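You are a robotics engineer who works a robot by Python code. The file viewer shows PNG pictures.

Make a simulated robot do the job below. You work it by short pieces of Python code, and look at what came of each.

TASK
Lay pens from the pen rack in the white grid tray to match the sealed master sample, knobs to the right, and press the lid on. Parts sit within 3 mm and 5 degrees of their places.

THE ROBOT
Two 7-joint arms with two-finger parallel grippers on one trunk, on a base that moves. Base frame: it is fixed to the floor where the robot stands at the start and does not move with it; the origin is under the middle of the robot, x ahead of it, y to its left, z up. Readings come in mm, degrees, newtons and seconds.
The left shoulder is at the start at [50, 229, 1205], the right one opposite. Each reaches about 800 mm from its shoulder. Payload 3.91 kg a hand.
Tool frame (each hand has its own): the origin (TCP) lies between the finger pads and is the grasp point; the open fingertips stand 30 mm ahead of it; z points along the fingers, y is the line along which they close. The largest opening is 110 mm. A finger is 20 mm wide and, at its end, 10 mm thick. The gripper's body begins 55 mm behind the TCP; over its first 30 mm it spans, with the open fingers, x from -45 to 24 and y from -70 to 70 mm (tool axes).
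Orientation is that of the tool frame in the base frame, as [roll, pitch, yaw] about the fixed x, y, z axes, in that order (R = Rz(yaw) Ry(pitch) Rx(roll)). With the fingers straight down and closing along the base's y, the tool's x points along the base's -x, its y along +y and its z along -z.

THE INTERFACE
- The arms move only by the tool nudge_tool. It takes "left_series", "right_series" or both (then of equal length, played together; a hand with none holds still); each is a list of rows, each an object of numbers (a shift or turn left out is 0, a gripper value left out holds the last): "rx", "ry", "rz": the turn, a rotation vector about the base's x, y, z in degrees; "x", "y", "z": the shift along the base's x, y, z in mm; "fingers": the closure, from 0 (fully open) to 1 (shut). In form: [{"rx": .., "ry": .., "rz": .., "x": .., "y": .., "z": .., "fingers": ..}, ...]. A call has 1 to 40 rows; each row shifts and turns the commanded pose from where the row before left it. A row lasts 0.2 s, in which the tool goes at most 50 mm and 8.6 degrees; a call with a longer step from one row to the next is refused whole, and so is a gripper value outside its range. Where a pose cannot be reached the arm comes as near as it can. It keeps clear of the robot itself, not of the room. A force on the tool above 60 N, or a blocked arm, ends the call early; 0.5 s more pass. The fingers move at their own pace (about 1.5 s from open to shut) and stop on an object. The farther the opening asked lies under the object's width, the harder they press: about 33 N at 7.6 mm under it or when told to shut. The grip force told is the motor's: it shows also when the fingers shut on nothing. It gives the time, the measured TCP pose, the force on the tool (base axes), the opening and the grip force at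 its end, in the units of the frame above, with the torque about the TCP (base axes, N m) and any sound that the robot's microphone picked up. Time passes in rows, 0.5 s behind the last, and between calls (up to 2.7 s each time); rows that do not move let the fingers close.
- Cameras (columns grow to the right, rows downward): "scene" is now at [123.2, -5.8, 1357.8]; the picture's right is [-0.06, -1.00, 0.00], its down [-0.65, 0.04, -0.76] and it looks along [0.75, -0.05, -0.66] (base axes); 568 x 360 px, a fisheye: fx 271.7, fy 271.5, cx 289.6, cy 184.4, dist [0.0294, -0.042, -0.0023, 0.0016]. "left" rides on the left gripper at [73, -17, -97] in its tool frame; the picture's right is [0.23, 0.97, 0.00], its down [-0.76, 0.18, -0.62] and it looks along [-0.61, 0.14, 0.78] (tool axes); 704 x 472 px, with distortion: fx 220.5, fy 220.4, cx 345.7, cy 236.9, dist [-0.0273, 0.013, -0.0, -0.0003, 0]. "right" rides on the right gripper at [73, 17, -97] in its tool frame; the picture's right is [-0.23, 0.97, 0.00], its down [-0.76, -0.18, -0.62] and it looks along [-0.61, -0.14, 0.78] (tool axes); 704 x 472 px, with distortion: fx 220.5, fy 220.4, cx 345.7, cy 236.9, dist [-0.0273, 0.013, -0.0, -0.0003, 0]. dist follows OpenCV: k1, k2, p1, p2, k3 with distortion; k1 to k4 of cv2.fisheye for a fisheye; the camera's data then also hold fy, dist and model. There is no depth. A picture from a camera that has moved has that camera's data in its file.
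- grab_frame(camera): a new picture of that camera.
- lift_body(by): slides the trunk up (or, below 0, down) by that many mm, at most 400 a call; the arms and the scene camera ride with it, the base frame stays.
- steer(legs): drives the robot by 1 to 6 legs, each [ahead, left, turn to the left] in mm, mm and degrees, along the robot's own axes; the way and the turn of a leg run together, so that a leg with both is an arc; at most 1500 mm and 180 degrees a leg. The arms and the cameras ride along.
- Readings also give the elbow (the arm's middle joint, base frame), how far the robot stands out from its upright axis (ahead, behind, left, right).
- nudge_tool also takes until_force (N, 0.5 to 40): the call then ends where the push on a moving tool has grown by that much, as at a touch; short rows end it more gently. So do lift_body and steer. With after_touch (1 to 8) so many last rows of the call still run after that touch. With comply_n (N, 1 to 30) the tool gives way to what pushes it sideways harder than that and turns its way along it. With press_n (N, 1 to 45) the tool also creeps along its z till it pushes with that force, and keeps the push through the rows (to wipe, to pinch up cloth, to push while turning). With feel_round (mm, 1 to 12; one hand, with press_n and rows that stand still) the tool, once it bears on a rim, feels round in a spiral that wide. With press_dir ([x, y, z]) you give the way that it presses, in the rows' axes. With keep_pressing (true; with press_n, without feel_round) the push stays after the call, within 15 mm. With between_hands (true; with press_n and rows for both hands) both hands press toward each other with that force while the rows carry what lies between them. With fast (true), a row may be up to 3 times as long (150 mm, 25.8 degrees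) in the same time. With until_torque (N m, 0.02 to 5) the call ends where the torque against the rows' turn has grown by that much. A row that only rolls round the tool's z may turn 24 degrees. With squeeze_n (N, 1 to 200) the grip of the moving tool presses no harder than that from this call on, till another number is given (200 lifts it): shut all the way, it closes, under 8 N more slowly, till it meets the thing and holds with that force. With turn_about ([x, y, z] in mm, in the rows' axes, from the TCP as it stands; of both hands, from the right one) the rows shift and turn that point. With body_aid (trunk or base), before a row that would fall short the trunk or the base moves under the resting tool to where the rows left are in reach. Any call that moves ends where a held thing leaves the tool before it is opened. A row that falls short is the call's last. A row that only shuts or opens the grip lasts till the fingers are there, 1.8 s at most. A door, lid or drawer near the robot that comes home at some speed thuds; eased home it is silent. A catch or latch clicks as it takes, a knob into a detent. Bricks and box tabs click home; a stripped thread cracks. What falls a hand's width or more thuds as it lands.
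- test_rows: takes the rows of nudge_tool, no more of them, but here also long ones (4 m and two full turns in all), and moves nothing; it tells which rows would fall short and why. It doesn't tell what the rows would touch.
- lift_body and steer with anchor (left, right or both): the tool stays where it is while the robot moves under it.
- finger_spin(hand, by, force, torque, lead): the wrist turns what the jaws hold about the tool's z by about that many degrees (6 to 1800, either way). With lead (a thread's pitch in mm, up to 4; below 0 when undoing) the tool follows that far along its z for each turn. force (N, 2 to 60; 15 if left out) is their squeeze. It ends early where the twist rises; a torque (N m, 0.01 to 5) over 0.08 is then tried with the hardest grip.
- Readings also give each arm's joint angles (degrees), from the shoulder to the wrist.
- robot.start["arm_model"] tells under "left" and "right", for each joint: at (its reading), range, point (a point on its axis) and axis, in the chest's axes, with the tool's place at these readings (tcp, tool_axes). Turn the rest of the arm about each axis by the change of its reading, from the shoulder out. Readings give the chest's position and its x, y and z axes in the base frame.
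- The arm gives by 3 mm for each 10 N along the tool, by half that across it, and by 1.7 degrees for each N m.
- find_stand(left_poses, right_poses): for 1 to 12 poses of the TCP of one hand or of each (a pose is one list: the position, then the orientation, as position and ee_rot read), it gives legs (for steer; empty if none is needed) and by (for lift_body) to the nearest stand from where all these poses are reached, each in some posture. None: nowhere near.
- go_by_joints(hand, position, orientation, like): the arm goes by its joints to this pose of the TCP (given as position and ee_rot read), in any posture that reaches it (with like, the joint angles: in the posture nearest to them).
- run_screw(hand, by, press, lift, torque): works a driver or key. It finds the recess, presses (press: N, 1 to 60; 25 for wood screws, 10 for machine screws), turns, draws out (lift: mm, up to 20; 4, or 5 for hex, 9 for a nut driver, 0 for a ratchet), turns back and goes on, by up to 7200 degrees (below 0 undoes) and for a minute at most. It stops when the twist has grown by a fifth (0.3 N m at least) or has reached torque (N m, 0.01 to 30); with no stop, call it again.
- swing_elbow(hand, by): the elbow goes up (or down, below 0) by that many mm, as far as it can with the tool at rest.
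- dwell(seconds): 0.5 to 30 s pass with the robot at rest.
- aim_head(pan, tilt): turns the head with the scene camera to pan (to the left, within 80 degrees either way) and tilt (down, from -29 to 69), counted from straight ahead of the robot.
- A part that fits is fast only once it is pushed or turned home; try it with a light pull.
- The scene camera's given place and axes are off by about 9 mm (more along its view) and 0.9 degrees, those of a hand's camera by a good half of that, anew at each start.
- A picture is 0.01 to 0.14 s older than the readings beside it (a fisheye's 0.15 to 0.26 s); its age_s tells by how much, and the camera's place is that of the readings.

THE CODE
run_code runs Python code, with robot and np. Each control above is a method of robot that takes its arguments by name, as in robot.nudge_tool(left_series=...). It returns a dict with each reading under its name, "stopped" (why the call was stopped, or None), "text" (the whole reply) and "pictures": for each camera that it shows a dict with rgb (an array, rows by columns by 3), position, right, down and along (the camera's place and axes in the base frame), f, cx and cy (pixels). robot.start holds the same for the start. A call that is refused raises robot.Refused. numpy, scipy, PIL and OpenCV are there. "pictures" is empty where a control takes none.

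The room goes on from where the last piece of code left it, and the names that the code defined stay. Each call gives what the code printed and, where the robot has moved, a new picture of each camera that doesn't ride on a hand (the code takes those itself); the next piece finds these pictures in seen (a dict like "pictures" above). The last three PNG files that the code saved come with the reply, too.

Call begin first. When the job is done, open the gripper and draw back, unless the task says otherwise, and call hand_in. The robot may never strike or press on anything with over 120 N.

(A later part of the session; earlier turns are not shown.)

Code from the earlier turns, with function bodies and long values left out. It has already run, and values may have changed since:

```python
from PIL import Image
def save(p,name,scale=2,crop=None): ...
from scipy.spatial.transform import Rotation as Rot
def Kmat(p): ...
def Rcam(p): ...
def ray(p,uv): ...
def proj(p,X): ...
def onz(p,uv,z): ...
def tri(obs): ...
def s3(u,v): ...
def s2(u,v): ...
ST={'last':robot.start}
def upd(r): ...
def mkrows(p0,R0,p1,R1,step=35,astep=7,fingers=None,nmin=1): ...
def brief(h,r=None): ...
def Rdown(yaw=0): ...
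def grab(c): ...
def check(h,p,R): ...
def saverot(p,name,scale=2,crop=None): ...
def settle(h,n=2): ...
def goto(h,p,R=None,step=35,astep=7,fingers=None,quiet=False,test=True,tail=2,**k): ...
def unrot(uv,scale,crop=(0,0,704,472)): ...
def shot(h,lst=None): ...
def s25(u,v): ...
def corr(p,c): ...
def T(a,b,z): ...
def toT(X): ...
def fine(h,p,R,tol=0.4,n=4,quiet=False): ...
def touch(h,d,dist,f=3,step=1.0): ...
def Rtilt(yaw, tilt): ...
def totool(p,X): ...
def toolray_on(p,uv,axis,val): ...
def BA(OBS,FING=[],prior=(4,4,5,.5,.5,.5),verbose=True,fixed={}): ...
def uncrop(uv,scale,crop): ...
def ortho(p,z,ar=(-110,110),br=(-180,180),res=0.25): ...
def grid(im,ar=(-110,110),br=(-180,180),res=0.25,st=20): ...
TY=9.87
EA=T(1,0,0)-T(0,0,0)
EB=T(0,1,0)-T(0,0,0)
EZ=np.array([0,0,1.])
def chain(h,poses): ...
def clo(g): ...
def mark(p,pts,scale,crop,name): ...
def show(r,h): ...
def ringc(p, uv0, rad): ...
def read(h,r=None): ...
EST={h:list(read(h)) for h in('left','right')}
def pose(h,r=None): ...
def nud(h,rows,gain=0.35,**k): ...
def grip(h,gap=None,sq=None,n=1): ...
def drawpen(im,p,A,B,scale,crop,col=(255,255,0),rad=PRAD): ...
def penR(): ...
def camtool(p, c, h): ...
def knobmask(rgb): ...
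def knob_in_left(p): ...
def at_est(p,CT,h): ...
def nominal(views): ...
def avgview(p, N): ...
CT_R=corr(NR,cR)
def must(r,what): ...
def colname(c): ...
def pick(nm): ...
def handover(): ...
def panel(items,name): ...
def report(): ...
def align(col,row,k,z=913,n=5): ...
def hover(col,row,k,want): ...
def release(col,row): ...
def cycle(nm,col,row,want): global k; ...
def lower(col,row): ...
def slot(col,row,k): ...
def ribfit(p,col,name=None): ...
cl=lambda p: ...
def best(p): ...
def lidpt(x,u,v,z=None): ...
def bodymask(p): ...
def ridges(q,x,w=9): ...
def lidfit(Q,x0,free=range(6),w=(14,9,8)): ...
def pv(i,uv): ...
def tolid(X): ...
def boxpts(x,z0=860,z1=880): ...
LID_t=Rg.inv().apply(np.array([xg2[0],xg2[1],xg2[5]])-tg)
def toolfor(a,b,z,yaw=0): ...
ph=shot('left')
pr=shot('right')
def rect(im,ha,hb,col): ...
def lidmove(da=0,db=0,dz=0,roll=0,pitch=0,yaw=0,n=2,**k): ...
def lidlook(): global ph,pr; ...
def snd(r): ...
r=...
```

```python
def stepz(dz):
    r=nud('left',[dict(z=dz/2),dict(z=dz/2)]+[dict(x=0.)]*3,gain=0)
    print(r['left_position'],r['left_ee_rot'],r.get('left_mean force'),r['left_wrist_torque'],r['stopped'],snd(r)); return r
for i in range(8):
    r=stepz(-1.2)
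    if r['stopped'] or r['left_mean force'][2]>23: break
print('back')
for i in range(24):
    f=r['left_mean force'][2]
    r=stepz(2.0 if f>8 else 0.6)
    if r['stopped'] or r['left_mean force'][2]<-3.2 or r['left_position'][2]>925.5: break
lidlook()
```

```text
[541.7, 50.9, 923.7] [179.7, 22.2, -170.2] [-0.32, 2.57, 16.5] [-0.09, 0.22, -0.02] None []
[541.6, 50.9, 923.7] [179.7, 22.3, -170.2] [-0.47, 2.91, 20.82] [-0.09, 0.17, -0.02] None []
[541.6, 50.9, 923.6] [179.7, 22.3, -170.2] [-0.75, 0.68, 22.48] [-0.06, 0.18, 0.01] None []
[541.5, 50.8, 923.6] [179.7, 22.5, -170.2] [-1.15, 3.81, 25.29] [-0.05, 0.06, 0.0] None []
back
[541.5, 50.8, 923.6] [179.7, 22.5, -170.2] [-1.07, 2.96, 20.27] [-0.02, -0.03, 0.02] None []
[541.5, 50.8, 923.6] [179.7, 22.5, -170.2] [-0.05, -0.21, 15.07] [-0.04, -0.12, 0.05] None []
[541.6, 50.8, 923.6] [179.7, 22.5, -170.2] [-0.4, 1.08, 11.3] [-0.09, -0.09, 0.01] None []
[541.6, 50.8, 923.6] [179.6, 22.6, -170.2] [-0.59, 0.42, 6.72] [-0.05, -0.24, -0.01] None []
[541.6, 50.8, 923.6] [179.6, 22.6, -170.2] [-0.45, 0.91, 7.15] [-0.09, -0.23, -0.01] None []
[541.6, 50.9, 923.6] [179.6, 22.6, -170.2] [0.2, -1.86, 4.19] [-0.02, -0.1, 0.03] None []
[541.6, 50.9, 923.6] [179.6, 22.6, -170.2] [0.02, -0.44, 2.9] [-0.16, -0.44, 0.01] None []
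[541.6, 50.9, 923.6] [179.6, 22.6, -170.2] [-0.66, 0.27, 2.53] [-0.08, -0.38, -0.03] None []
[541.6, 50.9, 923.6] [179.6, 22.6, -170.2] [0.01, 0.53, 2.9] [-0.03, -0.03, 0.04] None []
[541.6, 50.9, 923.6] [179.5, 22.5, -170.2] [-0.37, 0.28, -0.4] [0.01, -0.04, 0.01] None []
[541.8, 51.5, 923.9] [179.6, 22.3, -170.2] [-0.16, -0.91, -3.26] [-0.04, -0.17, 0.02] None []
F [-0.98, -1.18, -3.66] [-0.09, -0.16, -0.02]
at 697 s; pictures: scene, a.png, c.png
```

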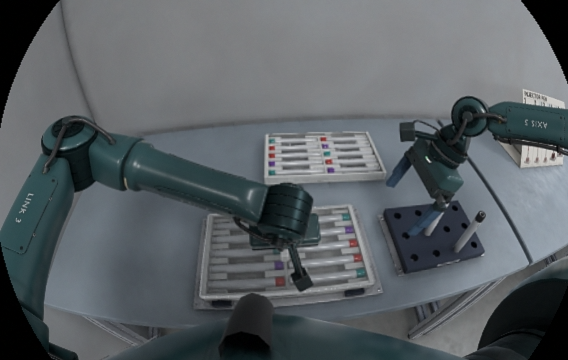

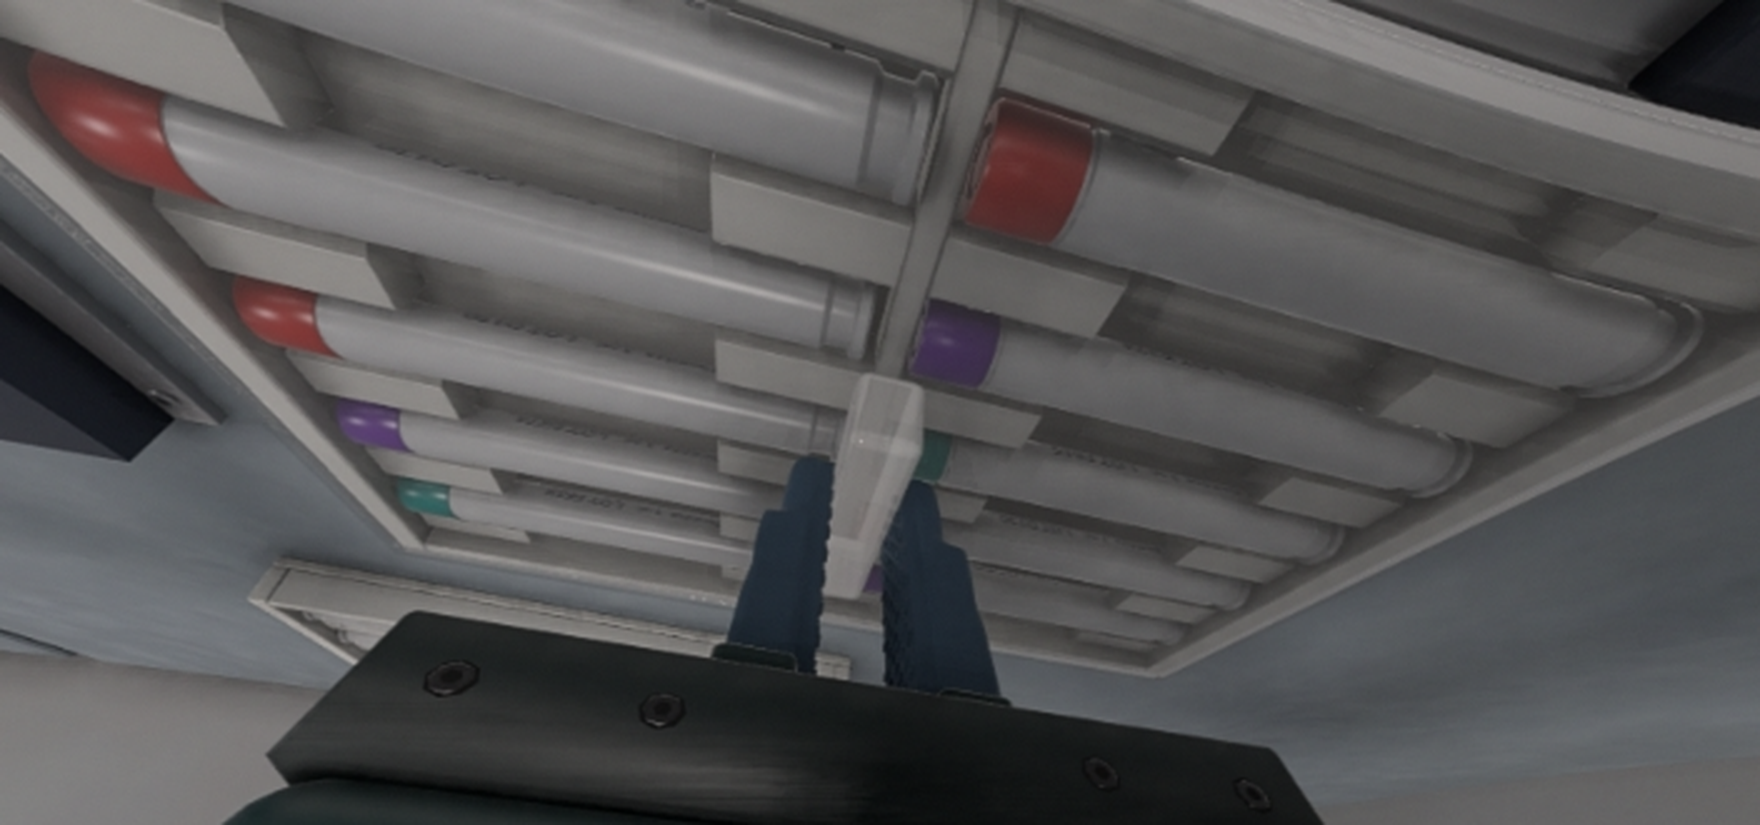

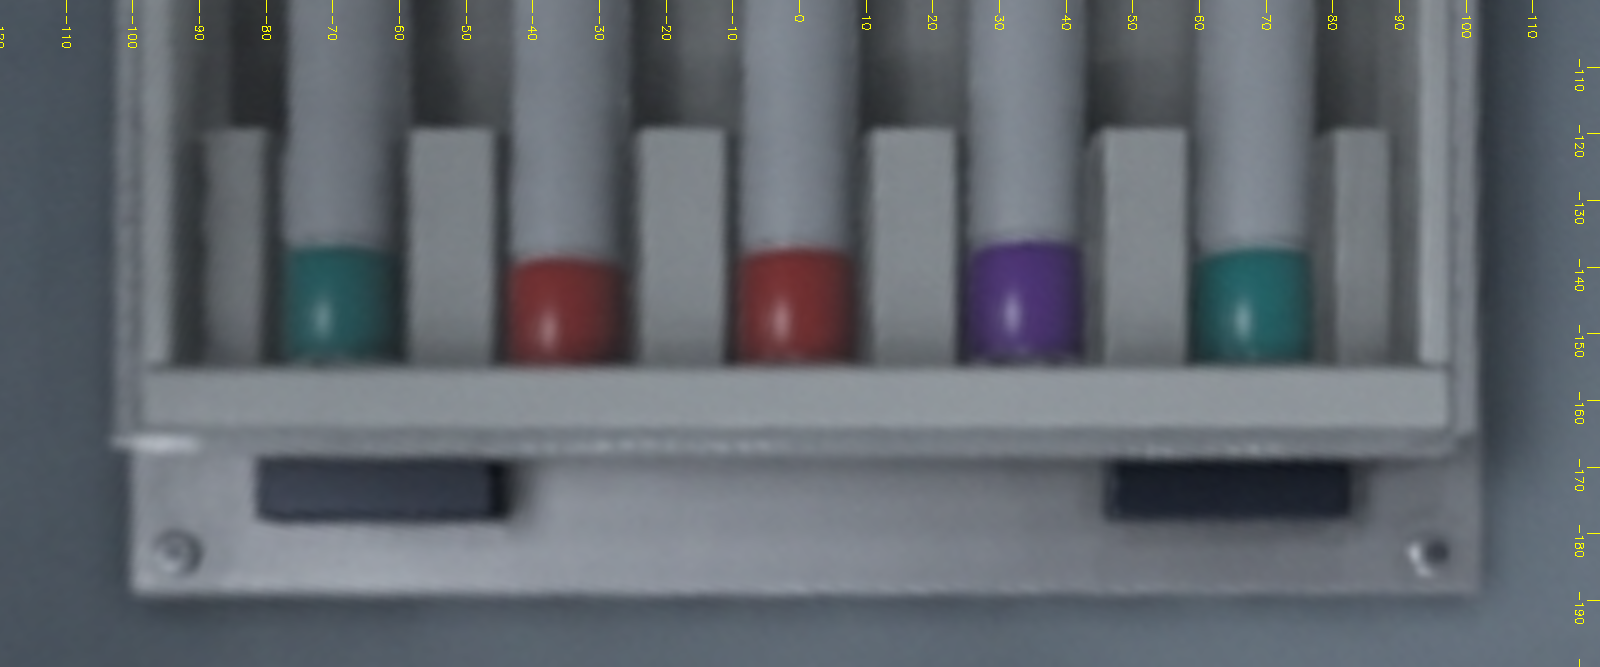

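```python
for i in range(10):
    r=stepz(-1.5)
    if r['stopped'] or r['left_mean force'][2]>12: break
for i in range(10):
    r=stepz(1.2)
    if r['left_mean force'][2]<3: break
r=grip('left',gap=45,n=2); print(snd(r))
EST['left']=list(read('left'))
p0,R0=pose('left')
goto('left',p0+[0,0,45],R0,step=8,until_force=5)
goto('right',T(0,-245,1110),Rdown(TY-90),step=20)
goto('right',T(-40,-330,1160),Rdown(TY-150),step=25)
goto('left',T(-95,0,985),Rtilt(TY,12),fingers=0,step=20)
pc=shot('left'); saverot(pc,'a.png',3.5,crop=(110,50,580,300))
```

```text
[541.9, 51.4, 923.6] [179.6, 22.4, -170.3] [1.05, 0.49, 1.94] [0.05, 0.07, 0.02] None []
[541.9, 51.4, 923.6] [179.6, 22.4, -170.3] [0.23, 1.21, 7.25] [-0.09, -0.31, 0.08] None []
[541.8, 51.4, 923.6] [179.6, 22.4, -170.3] [1.65, 1.7, 9.3] [-0.03, -0.25, 0.01] None []
[541.8, 51.3, 923.6] [179.6, 22.4, -170.3] [2.11, 2.06, 11.92] [0.04, 0.19, 0.0] None []
[541.8, 51.3, 923.6] [179.6, 22.4, -170.3] [1.6, 2.61, 16.41] [-0.02, -0.11, 0.03] None []
[541.8, 51.2, 923.6] [179.6, 22.4, -170.3] [-0.31, 2.32, 13.57] [0.03, -0.06, 0.03] None []
[541.8, 51.2, 923.6] [179.6, 22.4, -170.3] [1.63, 1.85, 11.09] [-0.02, -0.07, -0.04] None []
[541.7, 51.2, 923.6] [179.6, 22.4, -170.3] [1.6, 1.38, 9.2] [-0.02, -0.08, 0.02] None []
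[541.7, 51.2, 923.6] [179.6, 22.4, -170.3] [2.26, 0.78, 4.59] [0.02, 0.07, 0.0] None []
[541.6, 51.1, 923.6] [179.6, 22.4, -170.3] [2.42, 0.42, 2.56] [-0.09, -0.4, 0.09] None []
left t 710.1 pos [541.6, 51.1, 923.7] rot [179.6, 22.4, -170.3] F [0.2, -0.7, -0.3] gap 45.7 gf 0.0 stop None
[]
left t 712.5 pos [541.8, 51.6, 966.3] rot [179.5, 21.9, -170.3] F [-0.5, -0.7, -0.5] gap 45.7 gf 0.0 stop None
right t 714.2 pos [596.1, -189.4, 1110.6] rot [-180.0, -0.1, 99.8] F [0.2, -0.1, -0.6] gap 109.8 gf 0.0 stop None
right t 716.6 pos [570.2, -280.2, 1159.2] rot [179.9, -0.1, 39.9] F [-0.2, 1.3, 0.2] gap 109.8 gf 0.1 stop None
left t 718.1 pos [461.5, 35.7, 984.4] rot [179.7, 11.6, -170.1] F [0.7, 0.6, -0.1] gap 110.0 gf 0.2 stop None
at 719 s; pictures: scene, a.png
```

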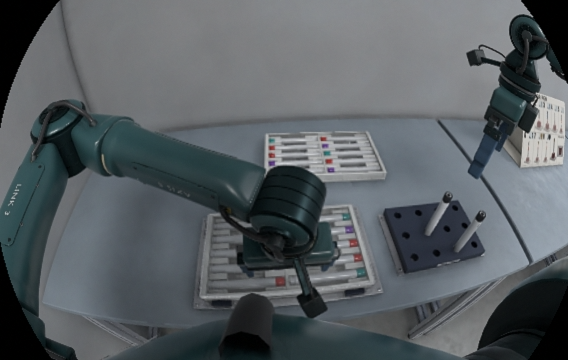

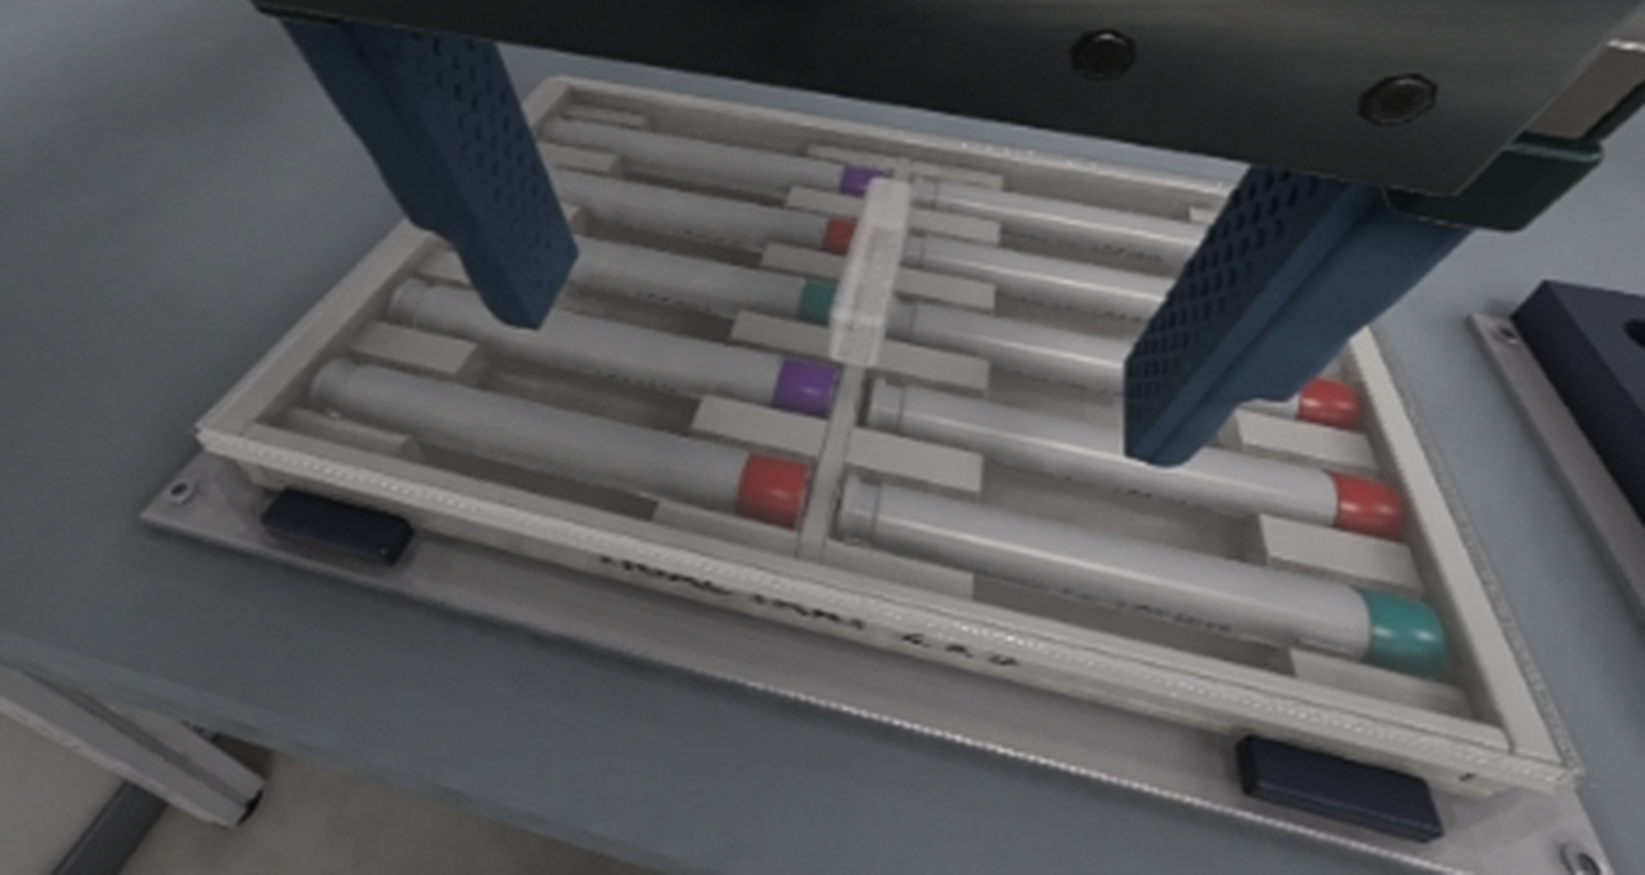

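```python
goto('left',T(0,30,1040),Rdown(TY+60),step=25)
goto('left',T(70,20,1000),Rtilt(TY+170,8),step=25)
pf=shot('left'); save(pf,'a.png',3.5,crop=(110,30,590,290))
goto('left',T(-20,120,1100),Rdown(TY+90),step=25)
goto('left',T(-40,330,1180),Rdown(TY+60),step=25)
goto('right',T(-60,-380,1180),Rdown(TY-150),step=25)
upd(robot.aim_head(pan=-3,tilt=45)); upd(robot.dwell(seconds=1))
sf=grab('scene'); save(sf,'b.png',5,crop=(180,115,500,325))
brief('left');brief('right')
```

```text
left t 721.0 pos [549.2, 82.1, 1037.8] rot [-179.9, -0.1, -110.0] F [-0.1, -0.1, 1.1] gap 110.0 gf 0.1 stop None
left t 724.7 pos [618.2, 82.1, 999.6] rot [-179.9, 7.8, -0.1] F [-0.7, -0.8, 0.9] gap 110.0 gf 0.0 stop None
left t 728.1 pos [515.4, 168.7, 1098.5] rot [180.0, -0.2, -80.4] F [0.7, -0.8, 0.4] gap 110.0 gf 0.1 stop None
left t 730.7 pos [456.0, 369.7, 1180.8] rot [-179.9, 0.1, -110.1] F [0.4, 0.5, -0.2] gap 110.0 gf 0.1 stop None
right t 731.8 pos [558.9, -333.8, 1180.5] rot [179.9, -0.1, 40.0] F [-0.1, 1.0, 0.1] gap 109.8 gf 0.0 stop None
left t 733.8 pos [454.4, 369.4, 1180.3] rot [180.0, 0.1, -110.1] F [0.1, 1.1, -0.6] gap 110.0 gf 0.0 stop None
right t 733.8 pos [558.9, -333.8, 1180.5] rot [179.8, -0.1, 40.0] F [0.1, 0.1, 0.1] gap 109.8 gf 0.1 stop None
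at 734 s; pictures: scene, a.png, b.png
```

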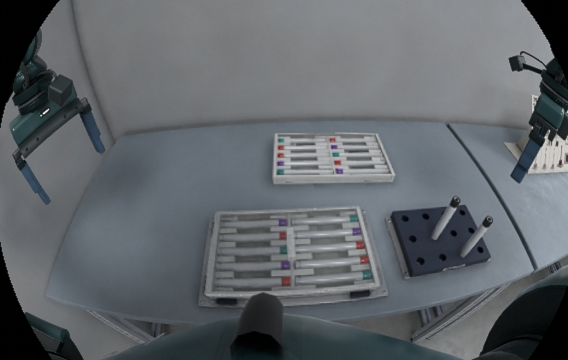

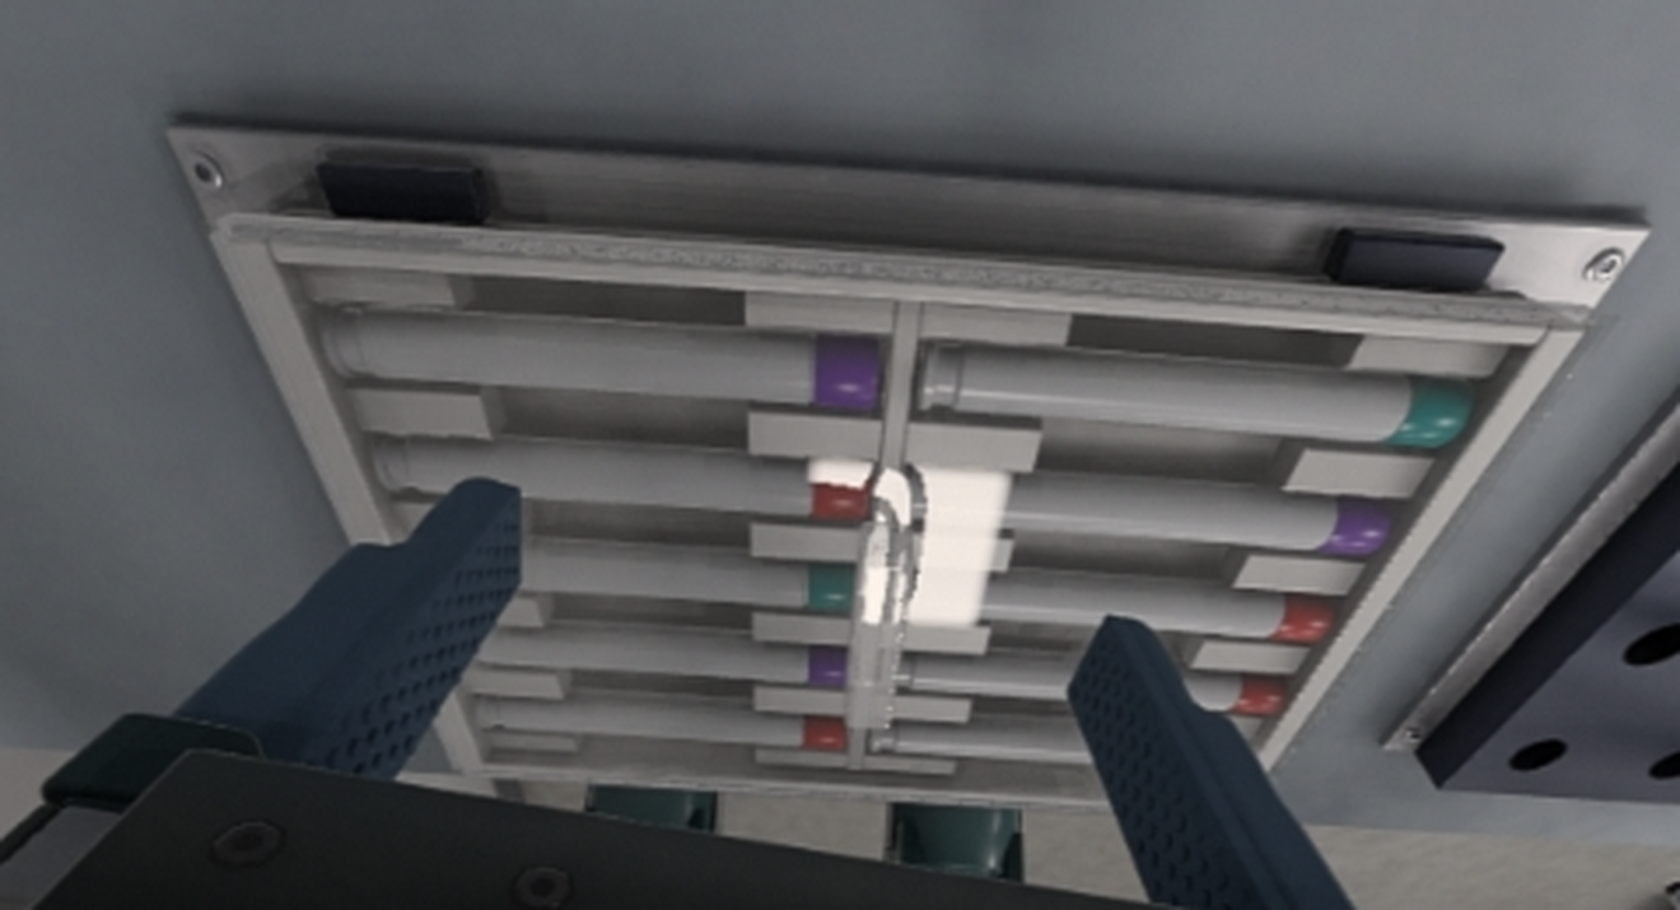

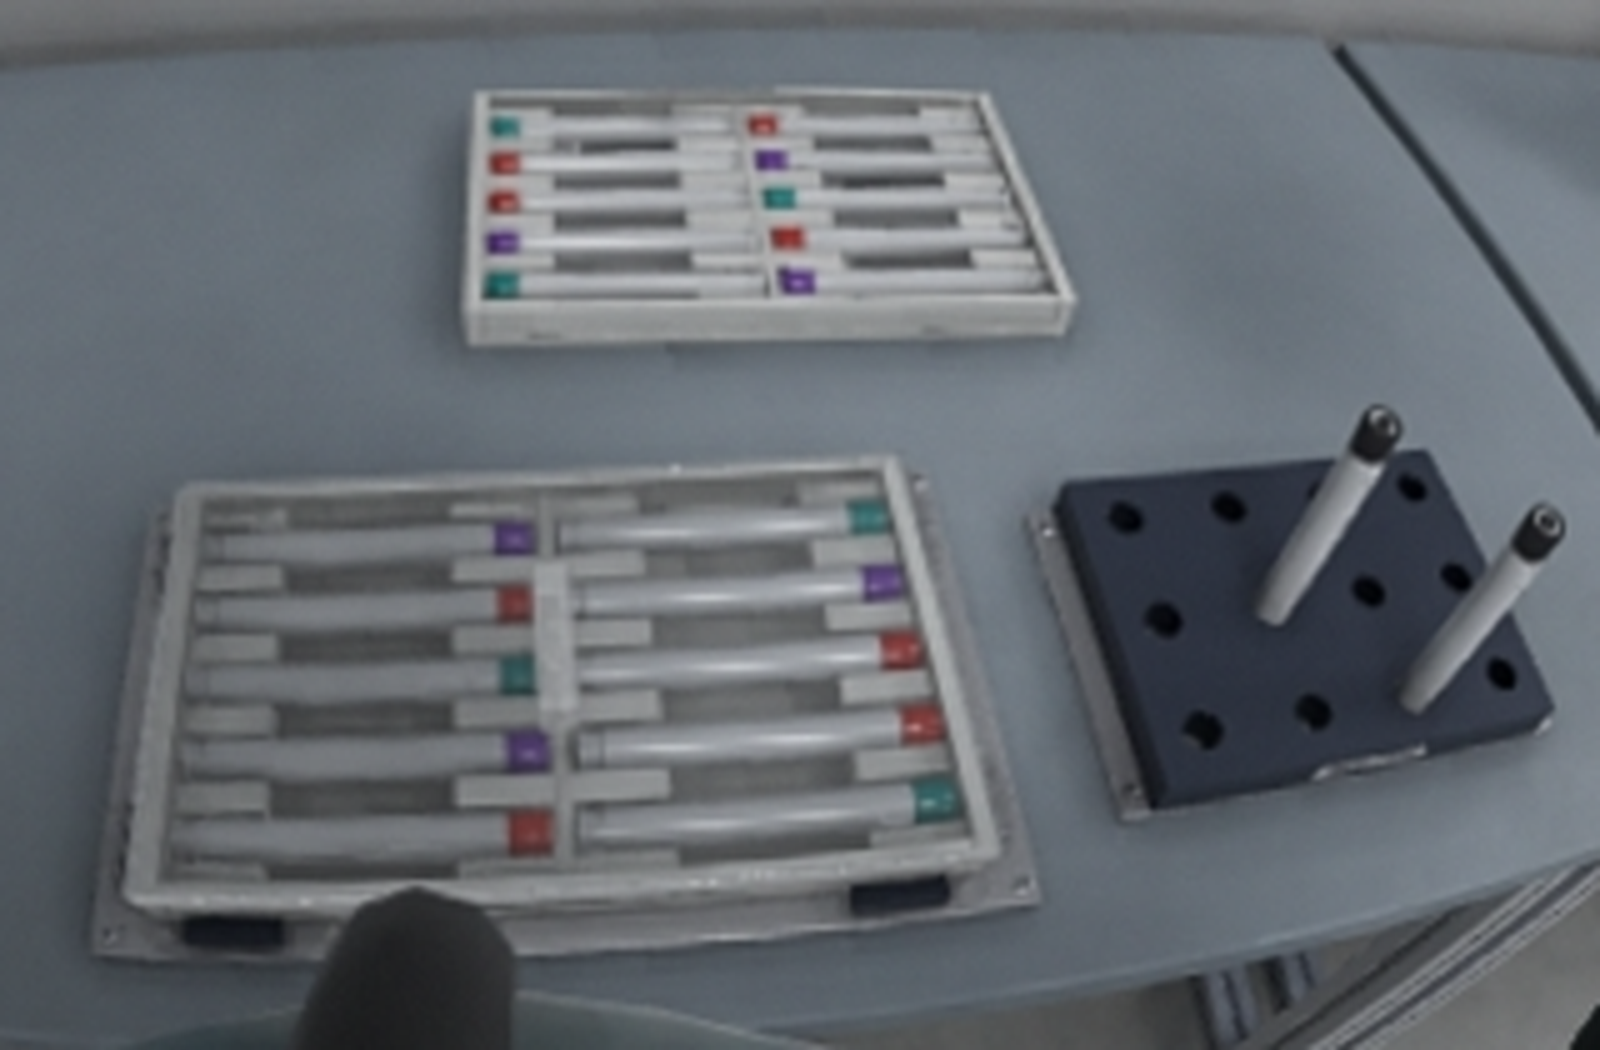

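Request:
hand_in()

```text
Handed in.
```

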